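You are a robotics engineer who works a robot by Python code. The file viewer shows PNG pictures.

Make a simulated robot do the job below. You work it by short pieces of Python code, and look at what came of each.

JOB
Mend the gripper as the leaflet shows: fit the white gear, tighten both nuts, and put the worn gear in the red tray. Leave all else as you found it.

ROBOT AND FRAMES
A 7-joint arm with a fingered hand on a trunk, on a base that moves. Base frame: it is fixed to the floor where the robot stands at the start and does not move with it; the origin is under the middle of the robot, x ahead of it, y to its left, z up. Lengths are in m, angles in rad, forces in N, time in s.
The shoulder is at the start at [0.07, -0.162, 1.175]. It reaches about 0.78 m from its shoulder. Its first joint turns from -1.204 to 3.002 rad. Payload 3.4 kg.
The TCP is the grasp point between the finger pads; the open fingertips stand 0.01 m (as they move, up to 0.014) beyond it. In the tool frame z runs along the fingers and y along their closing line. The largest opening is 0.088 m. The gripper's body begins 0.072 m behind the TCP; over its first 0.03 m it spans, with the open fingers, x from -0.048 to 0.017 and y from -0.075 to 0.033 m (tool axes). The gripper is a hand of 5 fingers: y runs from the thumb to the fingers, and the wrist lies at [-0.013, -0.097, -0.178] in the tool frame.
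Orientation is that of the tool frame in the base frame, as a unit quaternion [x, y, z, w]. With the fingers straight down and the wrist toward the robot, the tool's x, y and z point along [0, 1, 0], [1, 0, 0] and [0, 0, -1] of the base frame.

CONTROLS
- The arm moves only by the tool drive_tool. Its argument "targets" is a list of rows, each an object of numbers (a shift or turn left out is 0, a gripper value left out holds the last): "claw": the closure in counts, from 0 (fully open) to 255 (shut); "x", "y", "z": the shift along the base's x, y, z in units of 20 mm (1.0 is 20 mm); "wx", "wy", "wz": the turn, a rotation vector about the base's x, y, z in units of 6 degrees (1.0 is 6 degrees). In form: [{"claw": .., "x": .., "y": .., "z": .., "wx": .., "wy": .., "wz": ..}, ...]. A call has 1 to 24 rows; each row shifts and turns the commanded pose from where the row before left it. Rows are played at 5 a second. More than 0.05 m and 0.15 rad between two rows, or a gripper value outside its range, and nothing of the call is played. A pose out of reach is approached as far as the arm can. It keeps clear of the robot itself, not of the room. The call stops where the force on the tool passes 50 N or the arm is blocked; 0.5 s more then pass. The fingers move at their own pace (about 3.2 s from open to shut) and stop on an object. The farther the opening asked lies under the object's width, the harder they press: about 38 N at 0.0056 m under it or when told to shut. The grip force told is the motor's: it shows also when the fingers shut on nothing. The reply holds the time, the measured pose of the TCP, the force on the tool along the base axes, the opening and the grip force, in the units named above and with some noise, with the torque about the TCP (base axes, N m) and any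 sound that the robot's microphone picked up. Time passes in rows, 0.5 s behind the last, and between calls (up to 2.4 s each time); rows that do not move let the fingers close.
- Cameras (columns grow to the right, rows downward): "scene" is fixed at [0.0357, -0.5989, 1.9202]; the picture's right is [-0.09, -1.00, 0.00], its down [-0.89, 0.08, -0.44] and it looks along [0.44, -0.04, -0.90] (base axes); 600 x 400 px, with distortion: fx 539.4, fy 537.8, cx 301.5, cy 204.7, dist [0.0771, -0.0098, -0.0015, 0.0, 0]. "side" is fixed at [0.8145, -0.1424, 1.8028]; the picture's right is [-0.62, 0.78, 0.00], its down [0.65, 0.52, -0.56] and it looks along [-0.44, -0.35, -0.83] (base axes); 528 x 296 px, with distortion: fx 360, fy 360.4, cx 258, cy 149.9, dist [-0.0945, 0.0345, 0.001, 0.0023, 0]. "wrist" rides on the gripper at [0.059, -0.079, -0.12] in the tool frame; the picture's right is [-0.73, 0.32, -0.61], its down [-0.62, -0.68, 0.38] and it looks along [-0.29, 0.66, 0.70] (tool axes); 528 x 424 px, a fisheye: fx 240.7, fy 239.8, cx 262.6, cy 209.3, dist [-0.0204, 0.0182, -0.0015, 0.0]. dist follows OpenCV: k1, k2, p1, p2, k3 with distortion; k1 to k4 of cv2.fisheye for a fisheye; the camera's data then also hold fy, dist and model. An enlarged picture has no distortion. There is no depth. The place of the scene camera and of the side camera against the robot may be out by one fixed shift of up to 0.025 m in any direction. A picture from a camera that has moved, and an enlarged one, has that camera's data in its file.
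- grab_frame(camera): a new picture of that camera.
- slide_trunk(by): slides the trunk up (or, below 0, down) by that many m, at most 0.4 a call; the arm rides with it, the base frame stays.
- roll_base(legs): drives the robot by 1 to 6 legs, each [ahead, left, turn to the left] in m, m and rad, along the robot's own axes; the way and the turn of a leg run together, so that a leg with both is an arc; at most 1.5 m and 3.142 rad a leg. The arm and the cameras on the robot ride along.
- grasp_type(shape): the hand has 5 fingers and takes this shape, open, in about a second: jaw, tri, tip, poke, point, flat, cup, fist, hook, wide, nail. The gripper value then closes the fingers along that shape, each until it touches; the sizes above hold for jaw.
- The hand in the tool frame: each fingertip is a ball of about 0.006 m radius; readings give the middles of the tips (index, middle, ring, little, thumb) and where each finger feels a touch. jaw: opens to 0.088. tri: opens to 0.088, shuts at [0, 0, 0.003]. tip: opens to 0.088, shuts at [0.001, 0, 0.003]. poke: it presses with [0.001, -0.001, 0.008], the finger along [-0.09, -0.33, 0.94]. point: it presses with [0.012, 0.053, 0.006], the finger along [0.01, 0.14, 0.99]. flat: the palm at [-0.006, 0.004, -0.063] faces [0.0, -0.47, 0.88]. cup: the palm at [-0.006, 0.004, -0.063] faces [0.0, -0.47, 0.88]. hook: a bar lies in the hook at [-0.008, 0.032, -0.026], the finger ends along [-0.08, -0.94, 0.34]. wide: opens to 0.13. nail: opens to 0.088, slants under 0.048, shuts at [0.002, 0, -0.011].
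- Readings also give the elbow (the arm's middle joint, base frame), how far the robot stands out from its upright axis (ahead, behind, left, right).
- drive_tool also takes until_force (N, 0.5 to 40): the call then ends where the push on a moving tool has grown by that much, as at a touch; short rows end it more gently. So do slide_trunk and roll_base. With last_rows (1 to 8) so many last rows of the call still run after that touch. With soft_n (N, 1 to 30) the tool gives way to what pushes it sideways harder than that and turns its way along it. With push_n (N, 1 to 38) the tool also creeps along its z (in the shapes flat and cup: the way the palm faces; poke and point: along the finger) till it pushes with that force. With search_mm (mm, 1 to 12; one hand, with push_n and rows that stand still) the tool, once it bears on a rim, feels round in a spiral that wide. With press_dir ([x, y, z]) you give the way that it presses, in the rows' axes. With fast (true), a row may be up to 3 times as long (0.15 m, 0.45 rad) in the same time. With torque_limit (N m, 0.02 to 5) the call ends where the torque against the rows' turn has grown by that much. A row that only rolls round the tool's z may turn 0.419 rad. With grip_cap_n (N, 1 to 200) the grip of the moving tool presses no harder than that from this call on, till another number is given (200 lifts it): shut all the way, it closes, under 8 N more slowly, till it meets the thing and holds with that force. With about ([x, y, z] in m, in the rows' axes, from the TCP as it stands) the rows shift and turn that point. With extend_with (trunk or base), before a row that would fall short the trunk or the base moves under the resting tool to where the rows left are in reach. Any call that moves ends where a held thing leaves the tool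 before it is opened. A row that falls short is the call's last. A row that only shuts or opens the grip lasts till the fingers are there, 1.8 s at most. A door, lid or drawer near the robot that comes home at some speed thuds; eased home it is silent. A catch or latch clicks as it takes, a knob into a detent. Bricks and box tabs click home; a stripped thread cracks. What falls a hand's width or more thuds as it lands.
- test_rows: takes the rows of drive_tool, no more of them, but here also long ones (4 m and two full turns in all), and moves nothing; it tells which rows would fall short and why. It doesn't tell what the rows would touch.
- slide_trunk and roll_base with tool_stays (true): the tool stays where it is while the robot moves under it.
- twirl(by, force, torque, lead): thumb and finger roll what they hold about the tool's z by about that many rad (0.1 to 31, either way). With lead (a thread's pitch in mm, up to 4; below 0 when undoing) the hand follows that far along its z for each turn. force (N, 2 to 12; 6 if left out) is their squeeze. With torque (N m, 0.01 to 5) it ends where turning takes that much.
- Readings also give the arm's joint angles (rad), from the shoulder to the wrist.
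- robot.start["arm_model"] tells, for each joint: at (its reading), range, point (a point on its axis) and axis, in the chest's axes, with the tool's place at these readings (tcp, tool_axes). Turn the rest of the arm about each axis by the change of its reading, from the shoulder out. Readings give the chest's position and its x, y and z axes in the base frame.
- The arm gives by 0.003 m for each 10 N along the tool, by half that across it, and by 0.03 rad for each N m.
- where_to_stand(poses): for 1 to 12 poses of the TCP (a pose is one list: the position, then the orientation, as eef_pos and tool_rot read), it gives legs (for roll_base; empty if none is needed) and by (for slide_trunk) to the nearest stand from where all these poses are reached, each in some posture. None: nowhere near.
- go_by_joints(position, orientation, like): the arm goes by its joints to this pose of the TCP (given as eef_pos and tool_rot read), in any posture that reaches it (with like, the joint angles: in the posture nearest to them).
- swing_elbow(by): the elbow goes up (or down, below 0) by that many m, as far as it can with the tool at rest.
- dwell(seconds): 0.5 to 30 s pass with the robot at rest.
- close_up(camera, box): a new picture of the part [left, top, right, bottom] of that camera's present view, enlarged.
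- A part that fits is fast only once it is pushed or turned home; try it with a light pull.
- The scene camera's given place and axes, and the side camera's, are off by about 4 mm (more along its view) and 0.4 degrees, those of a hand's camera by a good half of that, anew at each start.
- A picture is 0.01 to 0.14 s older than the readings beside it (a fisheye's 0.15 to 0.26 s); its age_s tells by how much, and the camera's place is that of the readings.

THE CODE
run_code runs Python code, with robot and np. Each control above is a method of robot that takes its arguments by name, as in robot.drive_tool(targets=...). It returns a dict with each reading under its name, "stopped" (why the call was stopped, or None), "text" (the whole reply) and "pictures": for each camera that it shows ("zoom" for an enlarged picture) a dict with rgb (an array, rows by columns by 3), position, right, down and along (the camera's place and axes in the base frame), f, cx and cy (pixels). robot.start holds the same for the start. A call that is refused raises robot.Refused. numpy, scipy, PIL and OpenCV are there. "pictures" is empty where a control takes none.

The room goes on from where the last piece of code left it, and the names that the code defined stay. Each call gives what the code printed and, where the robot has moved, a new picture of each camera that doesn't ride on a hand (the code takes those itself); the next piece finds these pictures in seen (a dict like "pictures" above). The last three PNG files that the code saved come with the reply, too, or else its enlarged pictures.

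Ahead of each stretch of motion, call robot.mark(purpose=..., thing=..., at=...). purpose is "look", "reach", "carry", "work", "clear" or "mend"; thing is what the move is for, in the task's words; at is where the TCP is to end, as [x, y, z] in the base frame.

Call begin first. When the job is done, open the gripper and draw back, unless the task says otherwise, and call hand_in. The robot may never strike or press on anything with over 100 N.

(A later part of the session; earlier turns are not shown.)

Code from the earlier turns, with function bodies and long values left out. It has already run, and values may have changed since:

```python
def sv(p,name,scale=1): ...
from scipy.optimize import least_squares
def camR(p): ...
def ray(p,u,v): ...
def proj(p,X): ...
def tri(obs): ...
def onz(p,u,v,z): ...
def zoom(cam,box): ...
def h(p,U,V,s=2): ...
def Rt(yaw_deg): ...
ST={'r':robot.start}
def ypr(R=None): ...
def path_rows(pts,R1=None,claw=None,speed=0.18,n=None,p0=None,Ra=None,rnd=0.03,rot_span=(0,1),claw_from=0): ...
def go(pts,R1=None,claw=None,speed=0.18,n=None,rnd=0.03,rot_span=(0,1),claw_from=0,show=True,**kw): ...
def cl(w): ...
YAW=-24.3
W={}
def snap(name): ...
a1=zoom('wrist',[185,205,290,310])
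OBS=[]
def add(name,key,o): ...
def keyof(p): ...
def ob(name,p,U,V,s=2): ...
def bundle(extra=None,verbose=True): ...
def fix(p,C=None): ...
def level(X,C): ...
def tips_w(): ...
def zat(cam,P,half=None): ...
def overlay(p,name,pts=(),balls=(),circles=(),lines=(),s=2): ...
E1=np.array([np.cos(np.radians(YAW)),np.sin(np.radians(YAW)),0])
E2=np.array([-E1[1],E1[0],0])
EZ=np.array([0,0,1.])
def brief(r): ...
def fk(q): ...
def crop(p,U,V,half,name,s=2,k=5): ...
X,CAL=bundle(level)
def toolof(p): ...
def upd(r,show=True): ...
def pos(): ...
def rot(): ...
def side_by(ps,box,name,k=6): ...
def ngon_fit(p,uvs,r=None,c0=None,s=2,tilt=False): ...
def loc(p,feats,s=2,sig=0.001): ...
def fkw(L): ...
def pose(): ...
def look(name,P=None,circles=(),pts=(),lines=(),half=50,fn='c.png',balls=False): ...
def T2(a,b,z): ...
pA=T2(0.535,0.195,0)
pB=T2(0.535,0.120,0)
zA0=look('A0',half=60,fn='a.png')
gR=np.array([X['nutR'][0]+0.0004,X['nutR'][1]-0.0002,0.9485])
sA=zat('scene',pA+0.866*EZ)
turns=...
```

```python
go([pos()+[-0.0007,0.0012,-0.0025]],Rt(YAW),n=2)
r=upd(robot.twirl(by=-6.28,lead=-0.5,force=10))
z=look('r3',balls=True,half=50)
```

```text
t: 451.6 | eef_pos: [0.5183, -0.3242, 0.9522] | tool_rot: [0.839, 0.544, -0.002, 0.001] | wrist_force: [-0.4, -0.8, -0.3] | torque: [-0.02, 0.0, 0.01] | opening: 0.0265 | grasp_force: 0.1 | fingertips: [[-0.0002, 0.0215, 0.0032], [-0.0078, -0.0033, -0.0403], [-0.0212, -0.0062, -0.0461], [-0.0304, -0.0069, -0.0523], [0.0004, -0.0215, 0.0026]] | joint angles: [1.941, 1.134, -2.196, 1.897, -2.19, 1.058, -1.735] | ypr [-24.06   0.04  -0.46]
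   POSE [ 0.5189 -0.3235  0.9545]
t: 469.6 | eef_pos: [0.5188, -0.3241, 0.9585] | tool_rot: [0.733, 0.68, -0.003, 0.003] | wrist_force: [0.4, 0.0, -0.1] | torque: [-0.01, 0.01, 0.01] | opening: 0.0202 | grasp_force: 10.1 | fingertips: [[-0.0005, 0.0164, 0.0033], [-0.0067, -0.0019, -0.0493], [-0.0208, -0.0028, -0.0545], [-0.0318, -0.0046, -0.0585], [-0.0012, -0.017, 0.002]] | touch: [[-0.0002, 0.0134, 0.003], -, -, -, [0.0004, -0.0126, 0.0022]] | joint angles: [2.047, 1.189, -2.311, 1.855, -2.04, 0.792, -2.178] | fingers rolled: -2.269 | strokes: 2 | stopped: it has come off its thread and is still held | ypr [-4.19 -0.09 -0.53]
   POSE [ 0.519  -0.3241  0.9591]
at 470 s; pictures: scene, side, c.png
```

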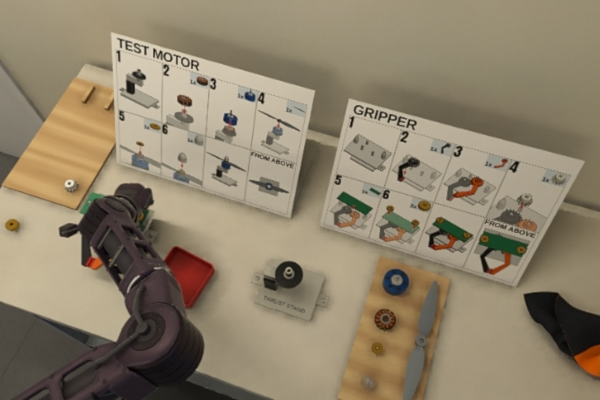

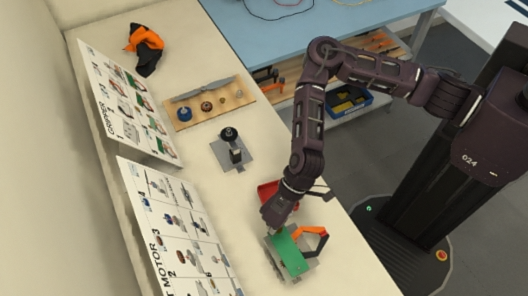

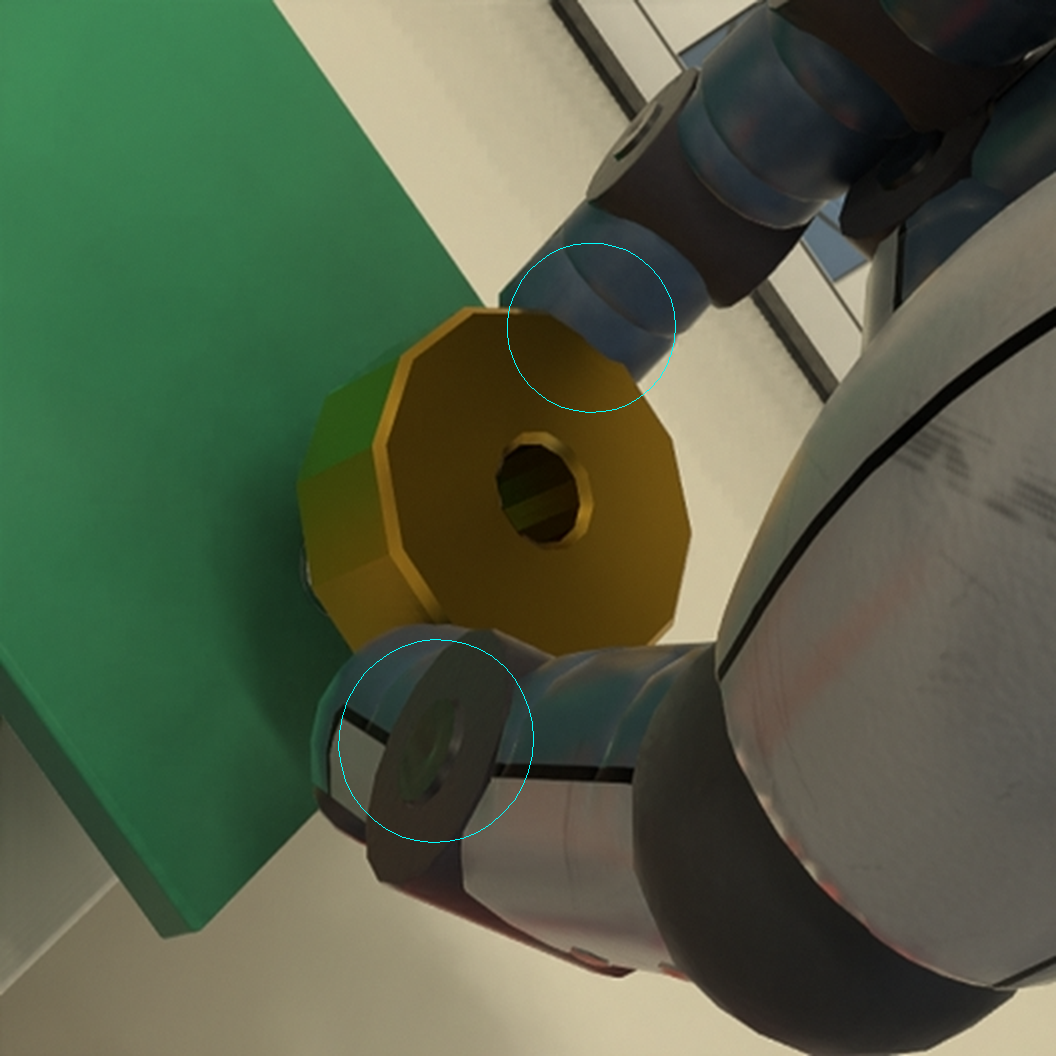

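```python
robot.mark(purpose='carry',thing='right nut',at=list(pB+0.863*EZ))
pts=[pos()+[0,0,0.036],T2(0.575,0.04,0.99),pB+0.965*EZ,pB+0.873*EZ]
go(pts,Rt(YAW),rot_span=(0.15,0.85),speed=0.18,rnd=0.04,grip_cap_n=10)
if ST['r']['grasp_force']>5 and not ST['r']['stopped']:
    go([pB+0.858*EZ],n=6,until_force=2.0)
z=look('B1',balls=True,half=60)
sR_s=zat('scene',X['nutR']); sR_d=zat('side',X['nutR'])
side_by([sR_s],(270,175,340,235),'a.png',10); side_by([sR_d],(230,120,300,180),'b.png',10)
```

```text
t: 473.1 | eef_pos: [0.5374, -0.1112, 0.8708] | tool_rot: [0.839, 0.545, -0.002, 0.0] | wrist_force: [-0.1, -0.1, -0.1] | torque: [-0.01, 0.0, 0.02] | opening: 0.0202 | grasp_force: 10.4 | fingertips: [[-0.0005, 0.0164, 0.0033], [-0.0067, -0.0019, -0.0493], [-0.0208, -0.0028, -0.0545], [-0.0318, -0.0046, -0.0585], [-0.0012, -0.017, 0.002]] | touch: [[-0.0004, 0.0128, 0.0036], -, -, -, [0.0003, -0.013, 0.0021]] | joint angles: [1.674, 0.497, -2.161, 1.803, -2.295, 1.218, -1.126] | ypr [-23.91   0.03  -0.1 ]
   POSE [ 0.5368 -0.1114  0.872 ]
t: 474.6 | eef_pos: [0.5356, -0.1103, 0.8629] | tool_rot: [0.839, 0.545, -0.002, 0.0] | wrist_force: [0.4, -0.4, 1.4] | torque: [-0.03, 0.01, 0.02] | opening: 0.0191 | grasp_force: 9.5 | fingertips: [[0.0005, 0.0145, 0.0029], [-0.0067, -0.0019, -0.0493], [-0.0208, -0.0028, -0.0545], [-0.0318, -0.0046, -0.0585], [0.0, -0.0168, 0.0032]] | touch: [[0.0004, 0.0124, 0.0032], -, -, -, [0.0004, -0.0129, 0.0028]] | joint angles: [1.653, 0.489, -2.164, 1.789, -2.309, 1.215, -1.117] | stopped in row 5: the force on the tool changed by as much as was asked; the commanded pose now lies on the row's line, as far along as the tool got | ypr [-23.97   0.05  -0.21]
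   POSE [ 0.5362 -0.1107  0.864 ]
at 475 s; pictures: scene, side, c.png, a.png, b.png
```

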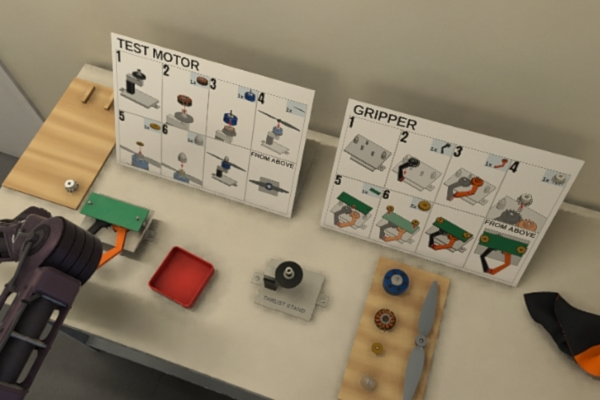

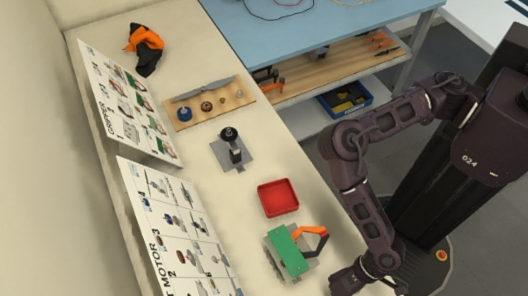

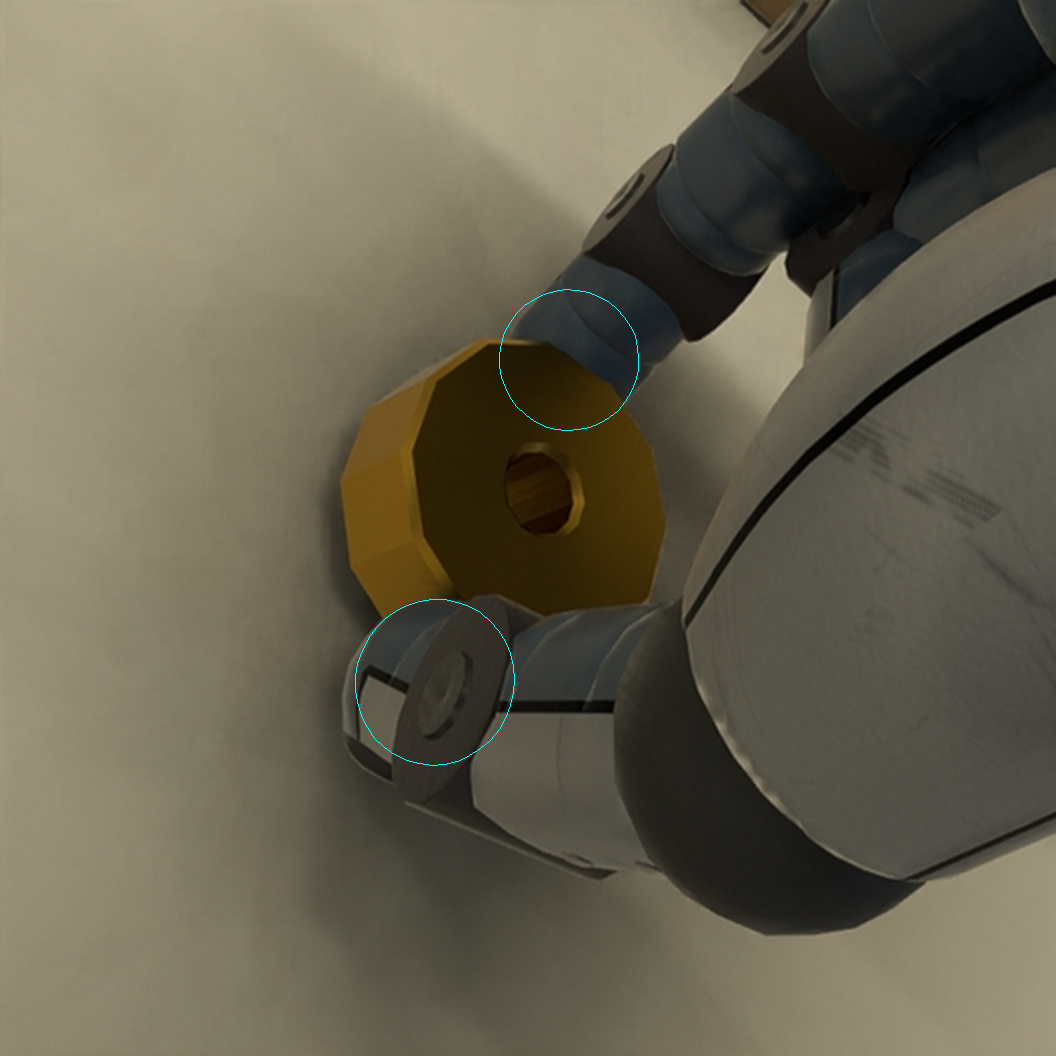

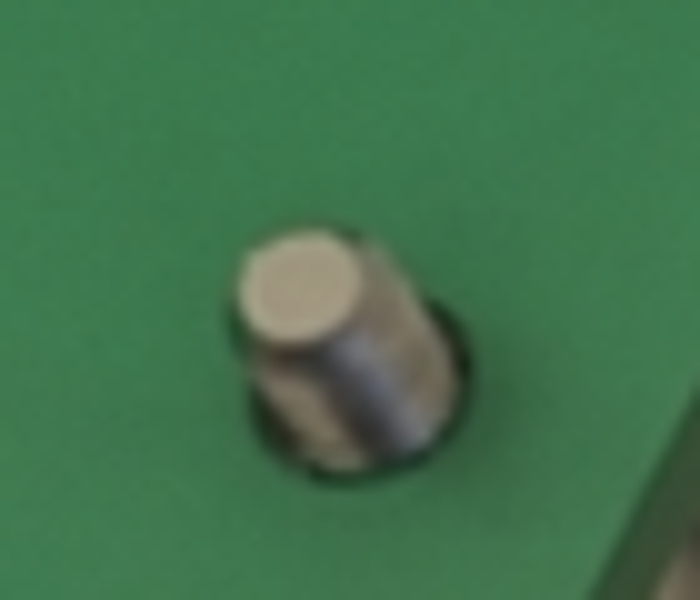

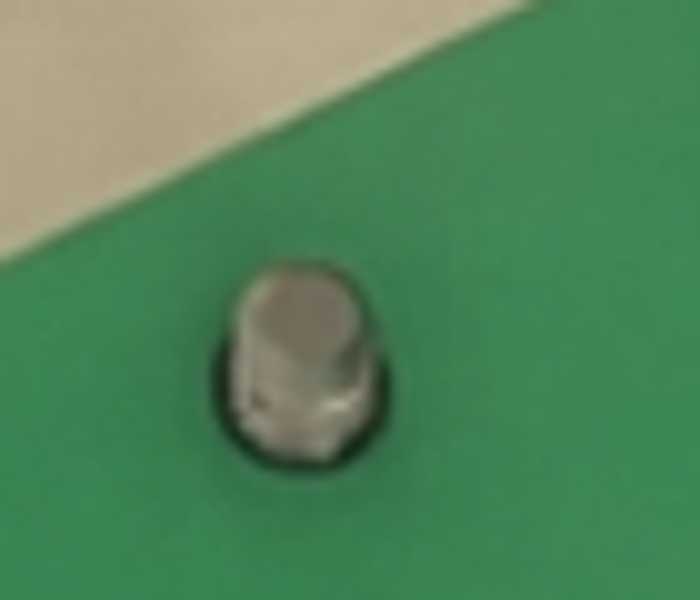

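```python
ob('studR',sR_s,2700+301,1750+286,10); ob('studR',sR_d,2300+307,1200+316,10)
ob('holeR',sR_s,2700+361,1750+388,10); ob('holeR',sR_d,2300+301,1200+385,10)
robot.mark(purpose='clear',thing='right nut',at=list(pos()+[0,0,0.05]))
upd(robot.drive_tool(targets=[{'claw':cl(0.036)}]))
zB0=look('B0',half=60,fn='a.png')
cC=(X['cFL']+X['cFR']+X['cBL']+X['cBR'])/4; print(cC)
robot.mark(purpose='reach',thing='green cover',at=list(cC))
go([pos()+[0,0,0.09],T2(0.575,0.04,0.995),cC+[0,0,0.042]],Rt(YAW),speed=0.2,rnd=0.04,claw=cl(0.066),claw_from=3)
upd(robot.grasp_type(shape='tri'))
z=look('cv0',P=cC,half=100,balls=True,pts=[X[k] for k in('cFL','cFR','cBL','cBR')])
sB=zat('scene',pB+0.866*EZ);sv(sB,'b.png',2)
```

```text
t: 476.0 | eef_pos: [0.5362, -0.1102, 0.862] | tool_rot: [0.839, 0.545, -0.002, 0.0] | wrist_force: [0.6, -0.8, 1.1] | mean force: [-0.36, -0.31, 0.32] | torque: [0.01, 0.0, 0.03] | opening: 0.0356 | grasp_force: 0.2 | fingertips: [[0.0001, 0.0248, 0.0032], [-0.0074, -0.0047, -0.0399], [-0.0199, -0.005, -0.0471], [-0.0312, -0.0073, -0.0534], [-0.0017, -0.0251, 0.003]] | joint angles: [1.653, 0.487, -2.162, 1.785, -2.309, 1.213, -1.117] | ypr [-23.99   0.01  -0.06]
   POSE [ 0.5377 -0.11    0.8638]
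[ 0.5391 -0.2743  0.9381]
t: 478.4 | eef_pos: [0.5356, -0.2752, 0.9775] | tool_rot: [0.841, 0.541, 0.0, -0.001] | wrist_force: [0.1, -0.2, 0.6] | torque: [0.01, 0.0, -0.01] | opening: 0.0667 | grasp_force: 0.0 | fingertips: [[0.0004, 0.0388, 0.0028], [-0.0067, -0.0041, -0.0381], [-0.0199, -0.005, -0.0471], [-0.0309, -0.0068, -0.0523], [0.0, -0.0382, 0.0028]] | joint angles: [1.997, 0.981, -2.203, 1.89, -2.114, 1.114, -1.63] | ypr [-24.58  -0.01   0.05]
   POSE [ 0.5368 -0.2751  0.9793]
t: 479.4 | eef_pos: [0.5356, -0.2747, 0.9775] | tool_rot: [0.841, 0.541, -0.001, 0.0] | wrist_force: [1.0, 0.3, 0.1] | torque: [0.0, -0.02, 0.01] | opening: 0.0809 | grasp_force: 0.1 | fingertips: [[0.0068, 0.0495, 0.0018], [-0.0077, 0.0447, 0.0045], [-0.0199, -0.005, -0.0471], [-0.0309, -0.0068, -0.0523], [-0.0003, -0.0504, 0.0011]] | joint angles: [1.997, 0.979, -2.203, 1.89, -2.115, 1.115, -1.628] | ypr [-24.58  -0.05   0.03]
   POSE [ 0.5369 -0.2742  0.9796]
at 479 s; pictures: scene, side, a.png, c.png, b.png
```

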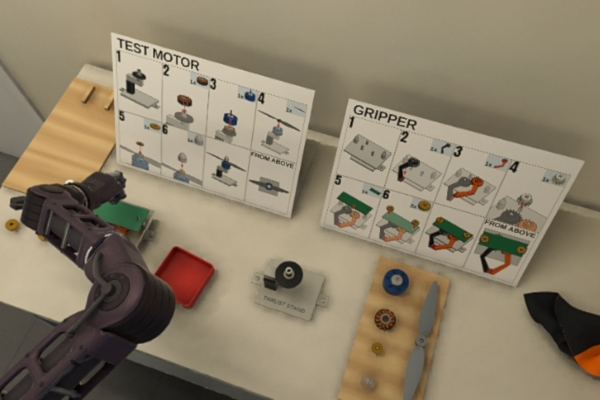

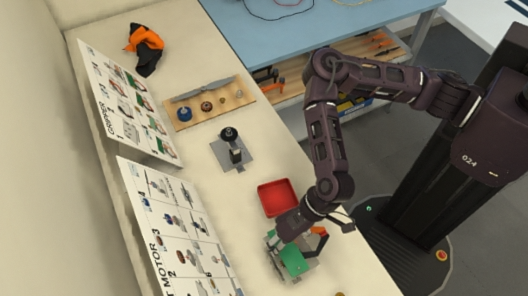

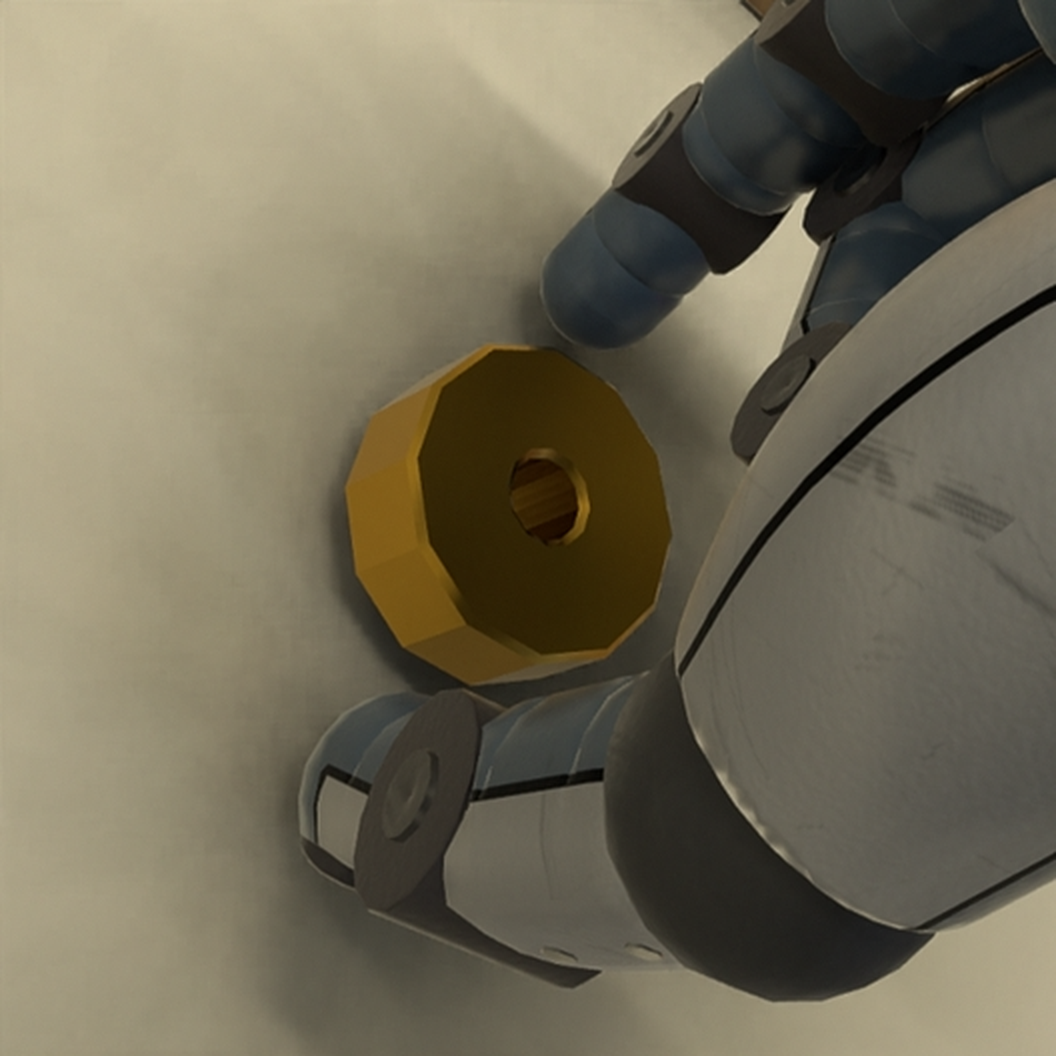

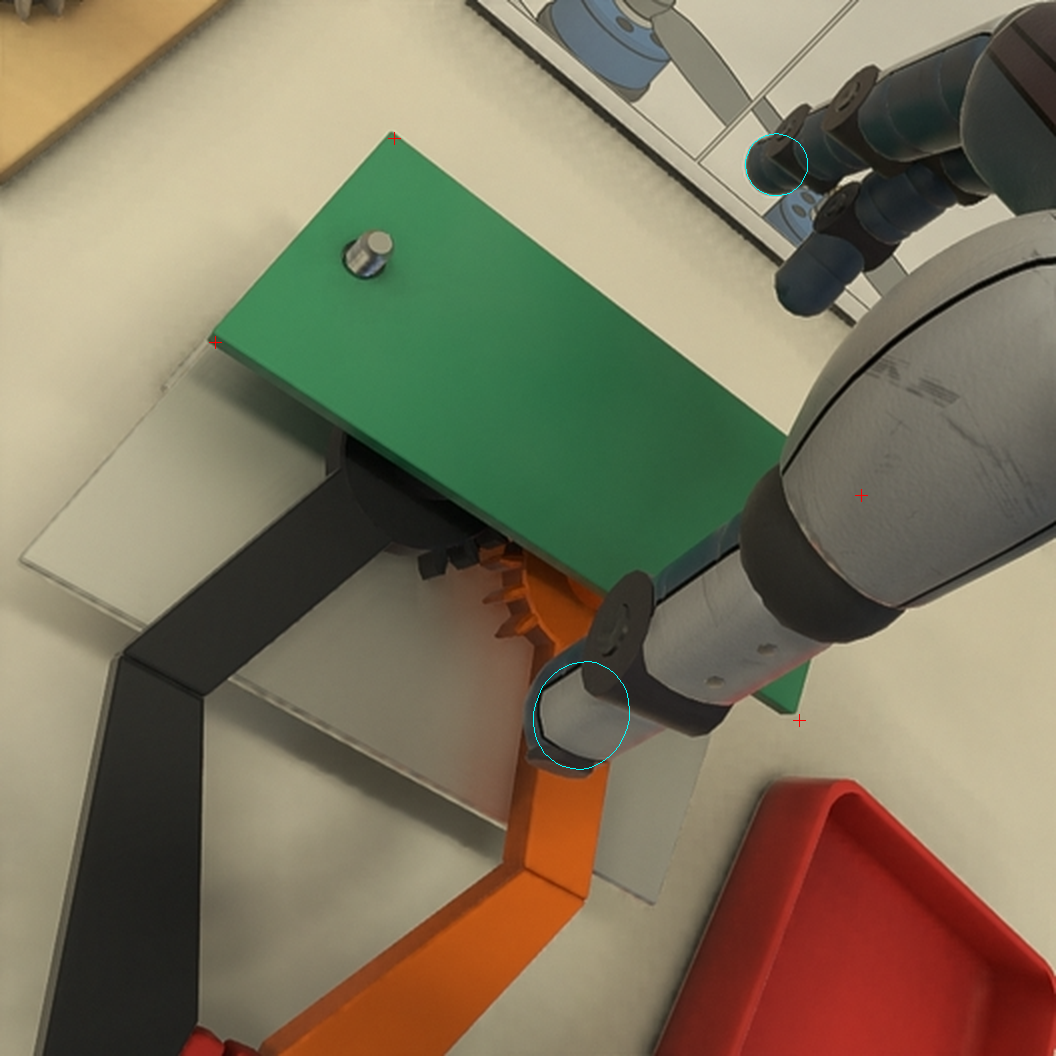

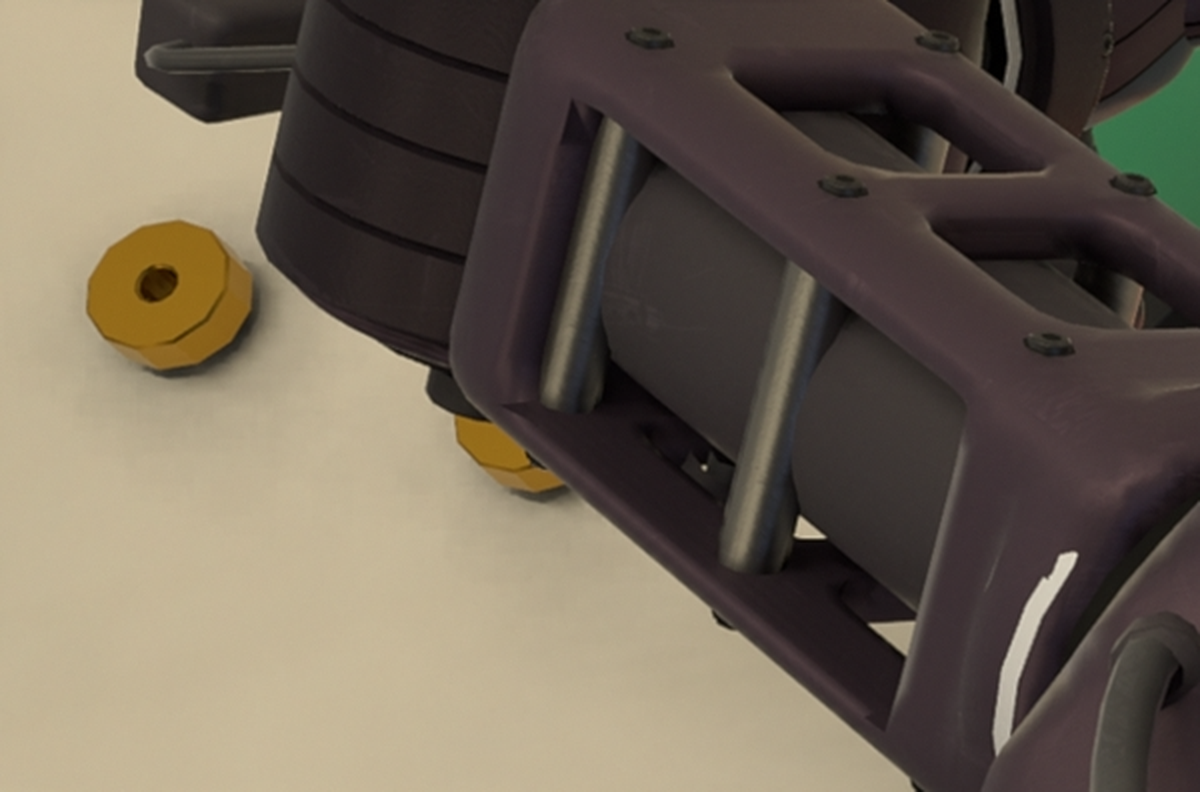

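```python
zc=W['cv0']['z']
ob('cBL',zc,391,131);ob('cFL',zc,211,336);ob('cFR',zc,795,713);ob('studL',zc,379,242);ob('pFL',zc,22,557);ob('pFR',zc,656,904)
n1=zat('wrist',(pA+pB)/2+0.866*EZ,70); overlay(n1,'a.png',pts=[pA+0.866*EZ,pB+0.866*EZ])
g1=zat('wrist',X['gear'],42); sv(g1,'b.png',2)
n2=zat('side',pB+0.866*EZ); sv(n2,'c.png',2)
```

```text
at 479 s; pictures: a.png, b.png, c.png
```

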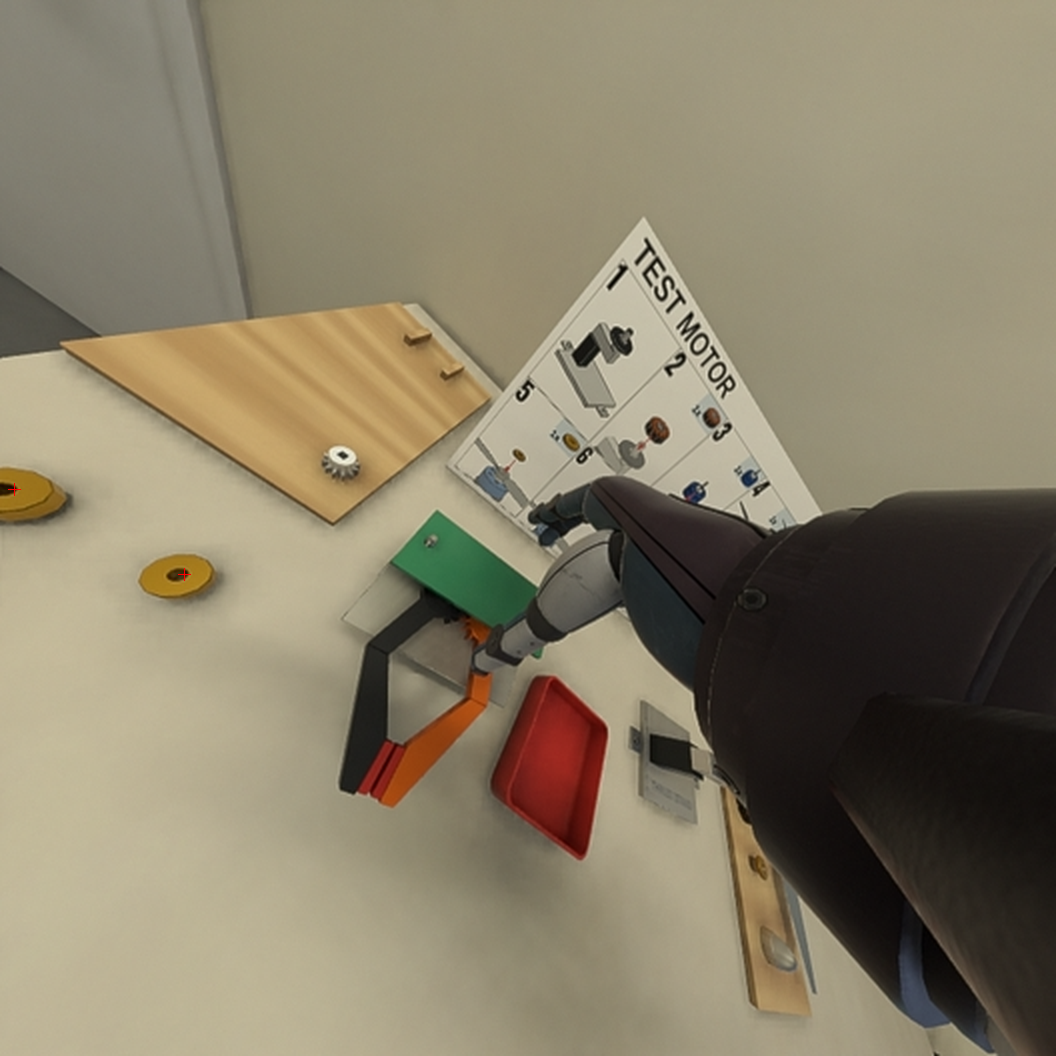

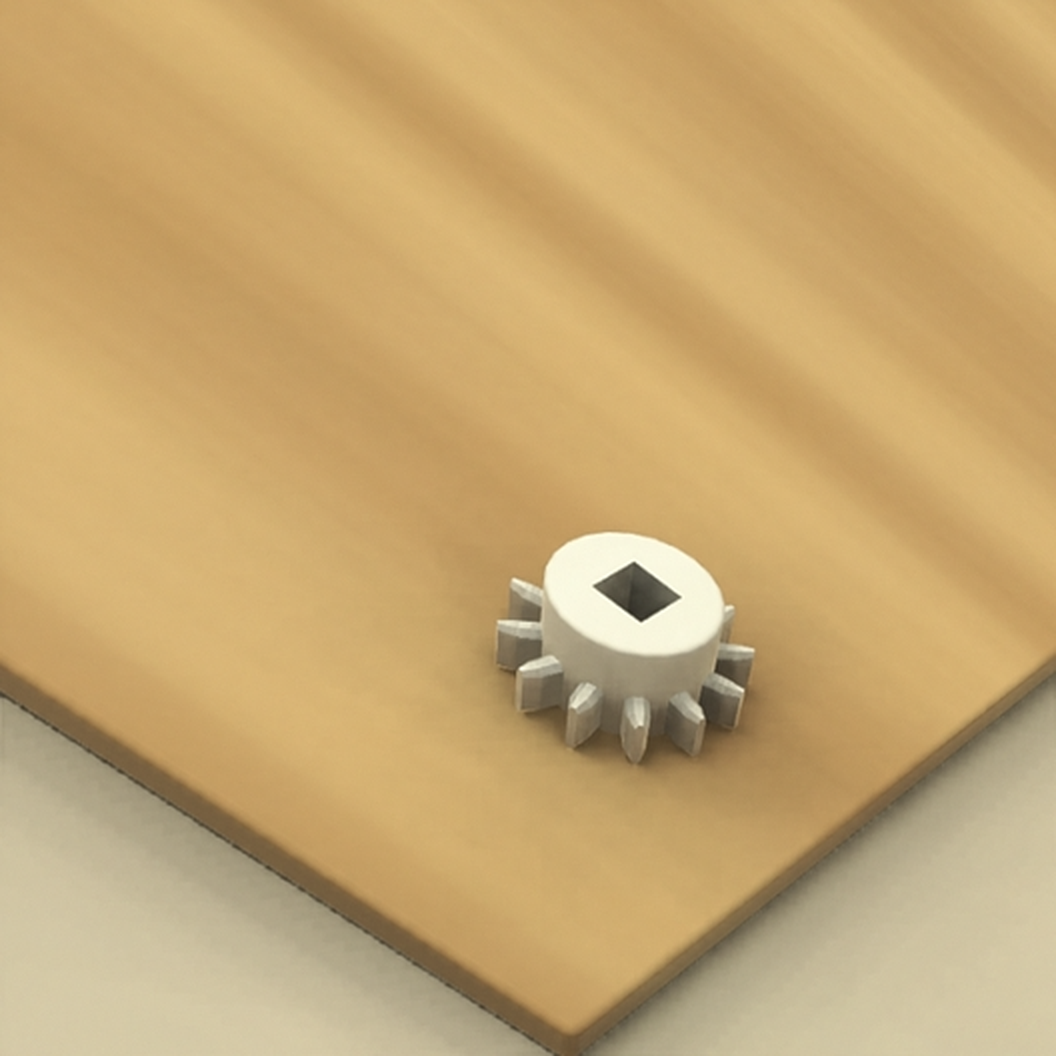

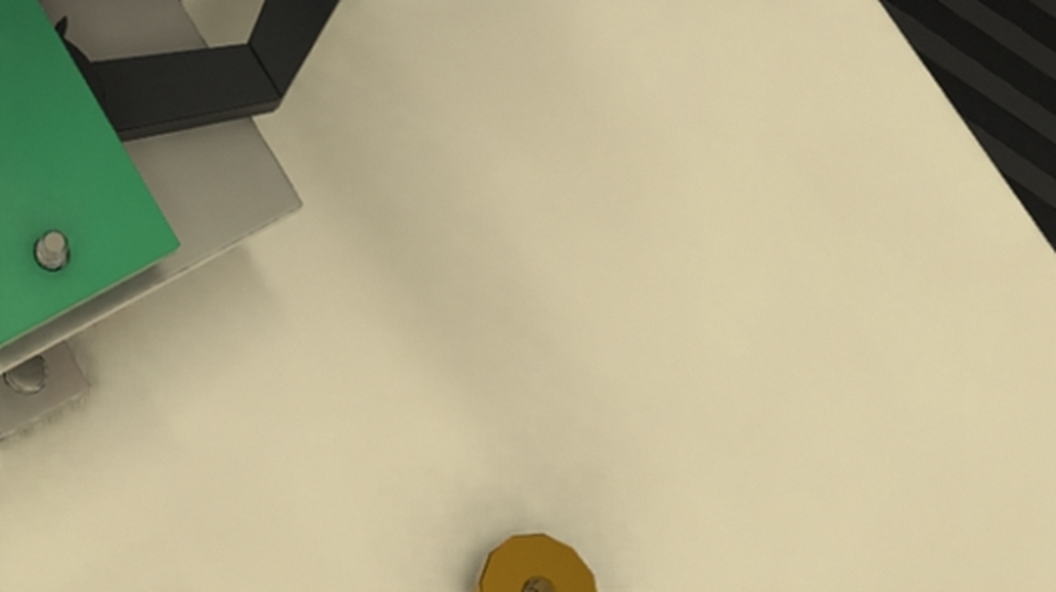

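```python
ob('nutB',n1,177,575);ob('nutB',zB0,551,497);ob('nutB',n2,538,590);ob('gear',g1,637,592);ob('bFR',g1,571,1036);ob('nutA',sB,157,283)
OBS[:]=[o for o in OBS if not(o[0]=='cFL' and o[2] is a1)]; ob('cFL',a1,201,779)
def bundle(extra=None,verbose=True):
    names=sorted({o[0] for o in OBS}); keys=sorted({o[1] for o in OBS})
    X0={n:tri([o[2:] for o in OBS if o[0]==n])[0] for n in names}
    def unpack(x):
        X={n:x[3*i:3*i+3] for i,n in enumerate(names)}; b=3*len(names)
        C={k:x[b+6*i:b+6*i+6] for i,k in enumerate(keys)}; b+=6*len(keys)
        C['mount']=x[b:b+6]; C['shift']=x[b+6:b+9]; return X,C
    groups={}
    for i,o in enumerate(OBS): groups.setdefault(id(o[2]),[]).append(i)
    def res(x):
        X,C=unpack(x); rr=np.zeros((len(OBS),2))
        for g in groups.values():
            rr[g]=(proj(fix(OBS[g[0]][2],C),[X[OBS[i][0]] for i in g])-[OBS[i][3:] for i in g])/0.7
        r=list(rr.ravel())
        for k in keys:
            if k in('scene','side'): r+=list(C[k][:3]/0.004)+list(C[k][3:]/0.005)
            else: r+=list(C[k][:3]/0.0007)+list(C[k][3:]/0.002)
        r+=list(C['mount'][:3]/0.0006)+list(C['mount'][3:]/0.003)+list(C['shift']/0.012)
        if extra: r+=list(extra(X,C))
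        return np.array(r)
    x0=np.r_[np.concatenate([X0[n] for n in names]),np.zeros(6*len(keys)+9)]
    s=least_squares(res,x0,x_scale=0.001,max_nfev=8); X,C=unpack(s.x)
    sd=np.sqrt(np.diag(np.linalg.inv(s.jac.T@s.jac)))
    if verbose:
        for i,n in enumerate(names): print(n,X[n],'+-',sd[3*i:3*i+3],' e1,e2',round(X[n]@E1,4),round(X[n]@E2,4))
        for k in C: print(k,C[k])
        rr=s.fun[:2*len(OBS)].reshape(-1,2)*0.7
        print('rms',np.sqrt((rr**2).mean()),[(o[0],o[1],r.round(1)) for o,r in zip(OBS,rr) if np.abs(r).max()>1.3])
    return X,C
def level2(X,C): return level(X,C)+[(X[a][2]-X[b][2])/0.0002 for a,b in(('nutA','nutB'),('studL','studR'),('holeL','cFL'),('holeR','cFR'),('nutL','nutR'))]+list((X['studL']-X['nutL'])[:2]/0.0002)+list((X['studR']-X['nutR'])[:2]/0.0002)
X,CAL=bundle(level2)
print(ST['Pc'],pos())
d=X['studL']-X['studR']; print(np.linalg.norm(d),np.degrees(np.arctan2(d[1],d[0]))-90)
```

```text
bBL [ 0.9569 -0.1356  0.8598] +- [0.0018 0.0013 0.0014]  e1,e2 0.9279 0.2702
bFL [ 0.6666 -0.0047  0.8597] +- [0.0012 0.001  0.0013]  e1,e2 0.6094 0.2701
bFR [ 0.5929 -0.1667  0.8597] +- [0.0009 0.0008 0.0013]  e1,e2 0.6089 0.0921
cBL [ 0.5893 -0.2273  0.9372] +- [0.0008 0.0008 0.0009]  e1,e2 0.6306 0.0354
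cBR [ 0.5365 -0.3431  0.9372] +- [0.0009 0.001  0.0009]  e1,e2 0.6302 -0.0919
cFL [ 0.544  -0.2069  0.9372] +- [0.0008 0.0008 0.0009]  e1,e2 0.5809 0.0353
cFR [ 0.4916 -0.3226  0.9372] +- [0.0008 0.0009 0.0009]  e1,e2 0.5808 -0.0917
gear [ 0.6463 -0.1564  0.881 ] +- [0.001  0.0009 0.0012]  e1,e2 0.6534 0.1234
holeL [ 0.5623 -0.2267  0.9372] +- [0.0008 0.0008 0.0009]  e1,e2 0.6058 0.0248
holeR [ 0.5185 -0.3228  0.9373] +- [0.0008 0.0009 0.0009]  e1,e2 0.6054 -0.0809
nutA [ 0.5665 -0.0405  0.8661] +- [0.0009 0.0008 0.001 ]  e1,e2 0.5329 0.1962
nutB [ 0.5357 -0.1097  0.8662] +- [0.0009 0.0008 0.001 ]  e1,e2 0.5334 0.1205
nutL [ 0.5624 -0.2269  0.9512] +- [0.0008 0.0008 0.0009]  e1,e2 0.606 0.0247
nutR [ 0.5185 -0.3231  0.9512] +- [0.0008 0.0009 0.0009]  e1,e2 0.6055 -0.0811
pBL [ 0.5998 -0.2324  0.9118] +- [0.0009 0.0008 0.001 ]  e1,e2 0.6423 0.035
pBR [ 0.5474 -0.3476  0.9117] +- [0.0009 0.001  0.001 ]  e1,e2 0.6419 -0.0915
pFL [ 0.5129 -0.1928  0.9118] +- [0.0008 0.0008 0.001 ]  e1,e2 0.5468 0.0354
pFR [ 0.4603 -0.3078  0.9118] +- [0.0008 0.0009 0.001 ]  e1,e2 0.5462 -0.0911
standBL [ 0.4382 -0.5827  0.8553] +- [0.0014 0.0017 0.0023]  e1,e2 0.6391 -0.3508
standFL [ 0.3485 -0.5401  0.8553] +- [0.0012 0.0016 0.0017]  e1,e2 0.5399 -0.3489
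standbolt [ 0.3996 -0.548   0.8555] +- [0.0012 0.0016 0.0017]  e1,e2 0.5897 -0.335
studL [ 0.5624 -0.2268  0.9457] +- [0.0008 0.0008 0.0009]  e1,e2 0.6059 0.0248
studR [ 0.5185 -0.323   0.9457] +- [0.0008 0.0009 0.0009]  e1,e2 0.6055 -0.081
tBL [ 1.0053 -0.1534  0.8507] +- [0.0021 0.0014 0.0017]  e1,e2 0.9793 0.2739
scene [ 0.0021  0.001   0.0011 -0.0002  0.0025 -0.0053]
side [-0.0022 -0.0019 -0.0004  0.002  -0.0041 -0.0023]
w0.3173_0.0748_1.2459 [-0.0002  0.0003  0.0003  0.0001 -0.0012  0.0005]
w0.4708_-0.2350_1.0906 [ 0.0004  0.0005 -0.0002  0.0005 -0.0003  0.0002]
w0.4898_-0.1867_1.0998 [-0.0002 -0.0006 -0.0002 -0.0002  0.0009  0.0001]
w0.4905_-0.0232_0.9831 [-0.001  -0.0007  0.0001 -0.0008  0.0009 -0.0009]
w0.5090_-0.1311_1.1172 [ 0.001  -0.0001  0.0003  0.0006 -0.0003  0.0008]
w0.5147_-0.1399_1.0707 [ 0.0005  0.0008 -0.0003  0.0006 -0.0015 -0.0008]
w0.5211_0.0445_0.9849 [-0.0005 -0.0002 -0.0001 -0.0001  0.0005 -0.0004]
mount [-0.0001 -0.0001  0.      0.0015  0.0006  0.0022]
shift [-0.001  -0.008   0.0066]
rms 0.3462588357494925 [('cFL', 'scene', array([-0.7,  1.3]))]
[ 0.5372 -0.2737  0.9785] [ 0.5369 -0.2742  0.9796]
0.10577337406113993 -24.48256340250329
at 479 s; pictures: none, as the robot has not moved
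```

```python
cC=(X['cFL']+X['cFR']+X['cBL']+X['cBR'])/4; YT=-24.5
gC=np.array([cC[0],cC[1],0.9386])+0.0005*E1
robot.mark(purpose='reach',thing='green cover',at=list(gC))
go([gC+[0,0,0.02],gC],Rt(YT),claw=cl(0.060),speed=0.06)
z=look('cv1',P=cC,half=100,balls=True,pts=[X[k] for k in('cFL','cFR','cBL','cBR','studL')])
```

```text
t: 481.2 | eef_pos: [0.5418, -0.276, 0.9382] | tool_rot: [0.841, 0.541, -0.001, -0.001] | wrist_force: [0.1, 0.2, -0.3] | torque: [0.01, 0.0, 0.02] | opening: 0.0619 | grasp_force: 0.1 | fingertips: [[0.0076, 0.0358, 0.004], [-0.0075, 0.0357, 0.0035], [-0.0199, -0.005, -0.0471], [-0.0309, -0.0068, -0.0523], [0.0, -0.0368, 0.0031]] | joint angles: [1.841, 0.976, -2.142, 1.852, -2.218, 1.086, -1.59] | ypr [-24.51   0.02   0.  ]
   POSE [ 0.5413 -0.2751  0.9392]
at 481 s; pictures: scene, side, c.png
```

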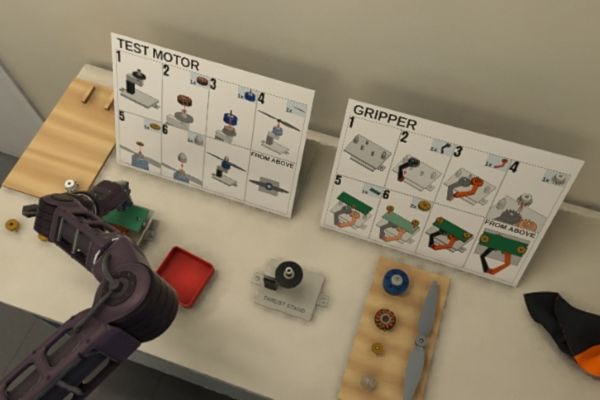

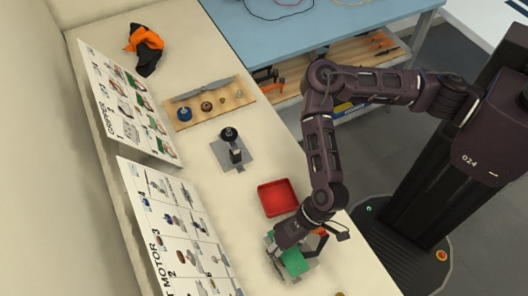

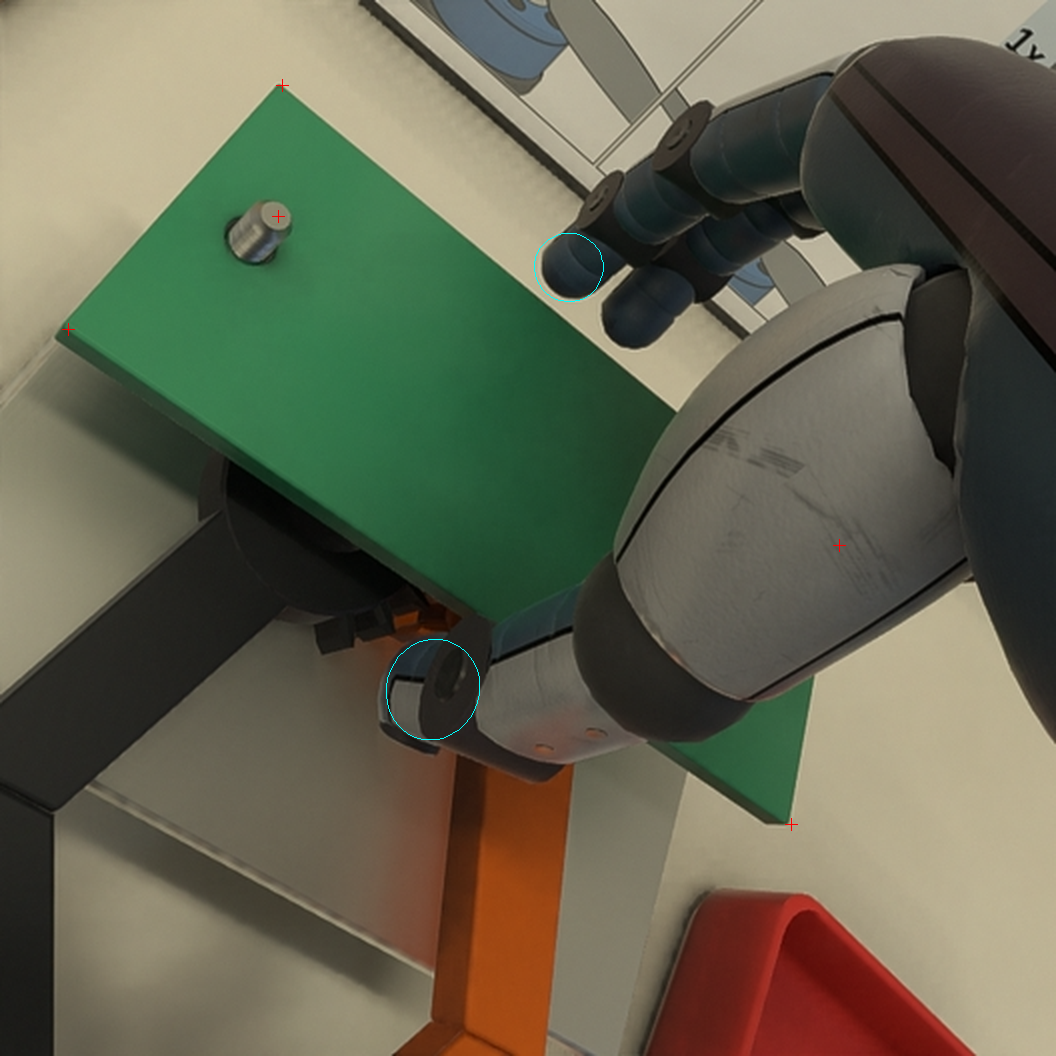

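```python
print(ST['Pc'])
upd(robot.drive_tool(targets=[{'claw':255},{},{}],grip_cap_n=8))
z=look('cv2',P=cC,half=100,balls=True,pts=[X[k] for k in('cFL','cFR','cBL','cBR','studL')])
```

```text
[ 0.5414 -0.2748  0.9384]
t: 483.1 | eef_pos: [0.5421, -0.276, 0.9381] | tool_rot: [0.841, 0.541, -0.001, -0.001] | wrist_force: [0.6, 0.0, -0.1] | mean force: [0.28, -0.28, -0.27] | torque: [-0.01, -0.01, 0.0] | opening: 0.0448 | grasp_force: 8.4 | fingertips: [[0.0068, 0.0283, 0.0041], [-0.0069, 0.0277, 0.0028], [-0.021, -0.006, -0.0528], [-0.0304, -0.0065, -0.0561], [-0.0001, -0.0303, 0.0035]] | touch: [[0.0069, 0.0235, 0.0035], [-0.0075, 0.0234, 0.0034], -, -, [-0.0002, -0.0256, 0.0034]] | joint angles: [1.841, 0.976, -2.142, 1.852, -2.218, 1.086, -1.59] | ypr [-24.51   0.03   0.01]
   POSE [ 0.5414 -0.2751  0.939 ]
at 483 s; pictures: scene, side, c.png
```

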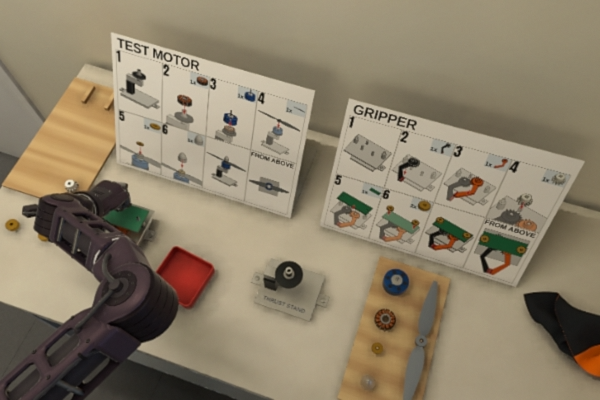

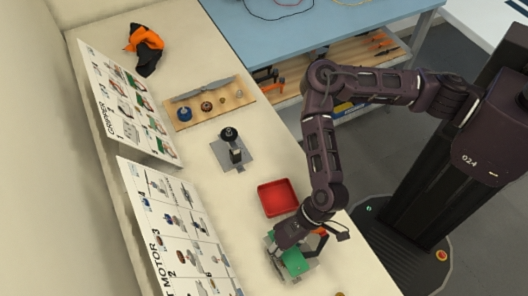

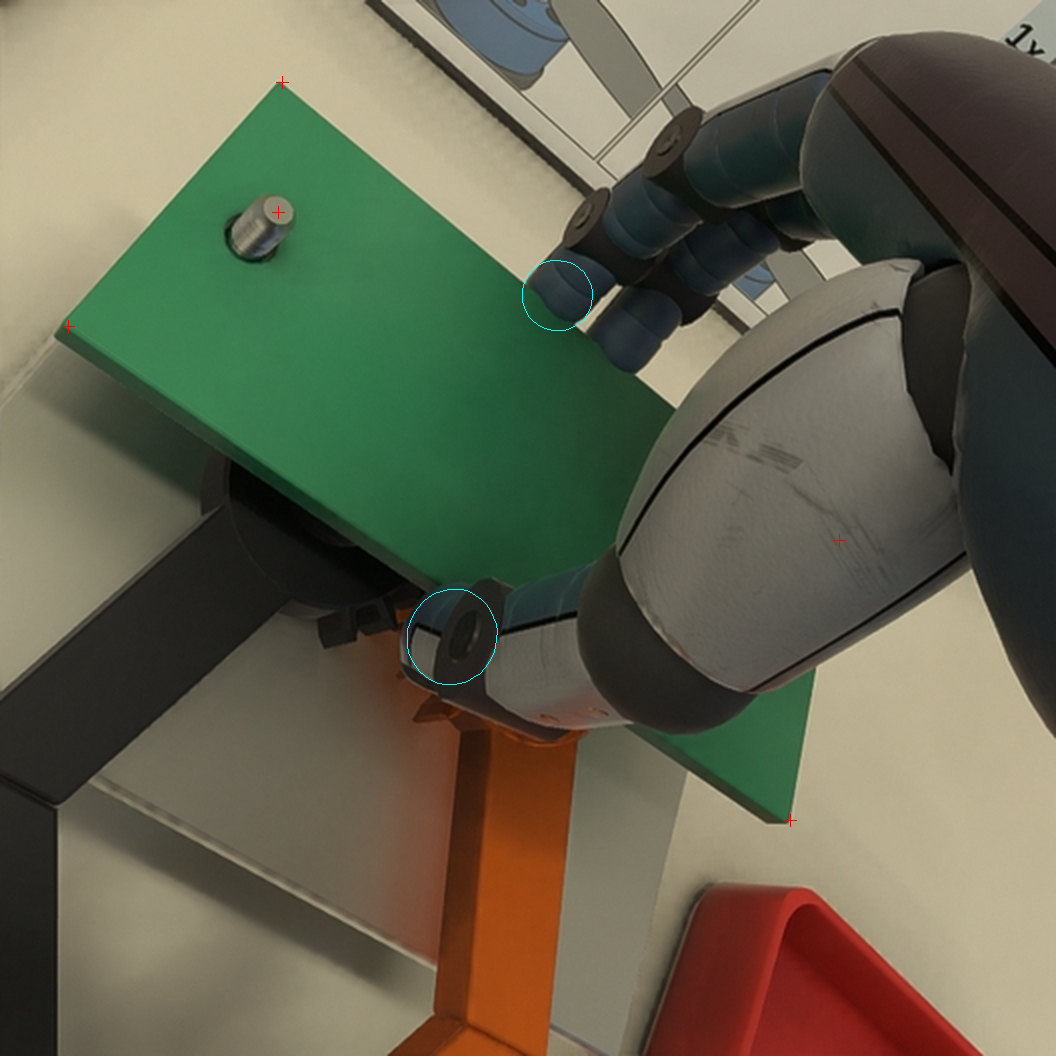

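```python
gC_act=pos(); offC=gC_act-cC; print(offC)
pk=(X['nutA']+X['nutB'])/2; d=X['nutA']-X['nutB']; yk=np.degrees(np.arctan2(d[1],d[0]))-90; print(pk,yk)
gK=pk+[offC[0],offC[1],0.004+offC[2]]
robot.mark(purpose='carry',thing='green cover',at=list(gK))
r=go([pos()+[0,0,0.018]],n=5,until_force=5,grip_cap_n=8)
if not r['stopped'] and r['opening']>0.04:
    r=go([pos()+[0,0,0.03],T2(0.57,0.10,0.985),gK+[0,0,0.085],gK+[0,0,0.012]],Rt(yk),speed=0.15,rnd=0.04)
z=look('cv3',half=110,balls=True,pts=[X['nutA'],X['nutB']],circles=[(X['nutA'],0.0122),(X['nutB'],0.0122)])
wg=T2(0.622,-0.008,0.93)
o_s=zat('scene',wg); o_d=zat('side',wg); sv(o_s,'a.png',2); sv(o_d,'b.png',2)
```

```text
[ 0.001  -0.0001  0.0019]
[ 0.5511 -0.0751  0.8661] -23.917309435872923
t: 484.4 | eef_pos: [0.5413, -0.2773, 0.9554] | tool_rot: [0.841, 0.541, -0.001, 0.0] | wrist_force: [-0.5, 0.3, 0.7] | torque: [0.01, 0.02, 0.0] | opening: 0.0445 | grasp_force: 8.0 | fingertips: [[0.0068, 0.0283, 0.0041], [-0.0082, 0.0281, 0.0026], [-0.0205, -0.0044, -0.0547], [-0.0313, -0.0051, -0.0588], [-0.0001, -0.0303, 0.0035]] | touch: [[0.0071, 0.0245, 0.0047], [-0.0078, 0.0241, 0.0034], -, -, [0.0003, -0.0256, 0.003]] | joint angles: [1.881, 0.988, -2.128, 1.862, -2.176, 1.114, -1.628] | ypr [-24.6   -0.02  -0.04]
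   POSE [ 0.5412 -0.2761  0.9573]
t: 487.8 | eef_pos: [0.552, -0.0738, 0.8831] | tool_rot: [0.839, 0.545, 0.0, -0.001] | wrist_force: [0.1, 0.6, -1.0] | torque: [0.0, 0.05, 0.0] | opening: 0.0445 | grasp_force: 8.3 | fingertips: [[0.0067, 0.0274, 0.0025], [-0.0063, 0.027, 0.004], [-0.0206, -0.0026, -0.0545], [-0.031, -0.0046, -0.0599], [0.0, -0.0306, 0.003]] | touch: [[0.0072, 0.0224, 0.0035], [-0.0061, 0.0237, 0.0038], -, -, [-0.0002, -0.027, 0.0028]] | joint angles: [1.726, 0.356, -2.19, 1.702, -2.182, 1.187, -1.117] | ypr [-23.96   0.06  -0.05]
   POSE [ 0.5531 -0.0736  0.8849]
at 488 s; pictures: scene, side, c.png, a.png, b.png
```

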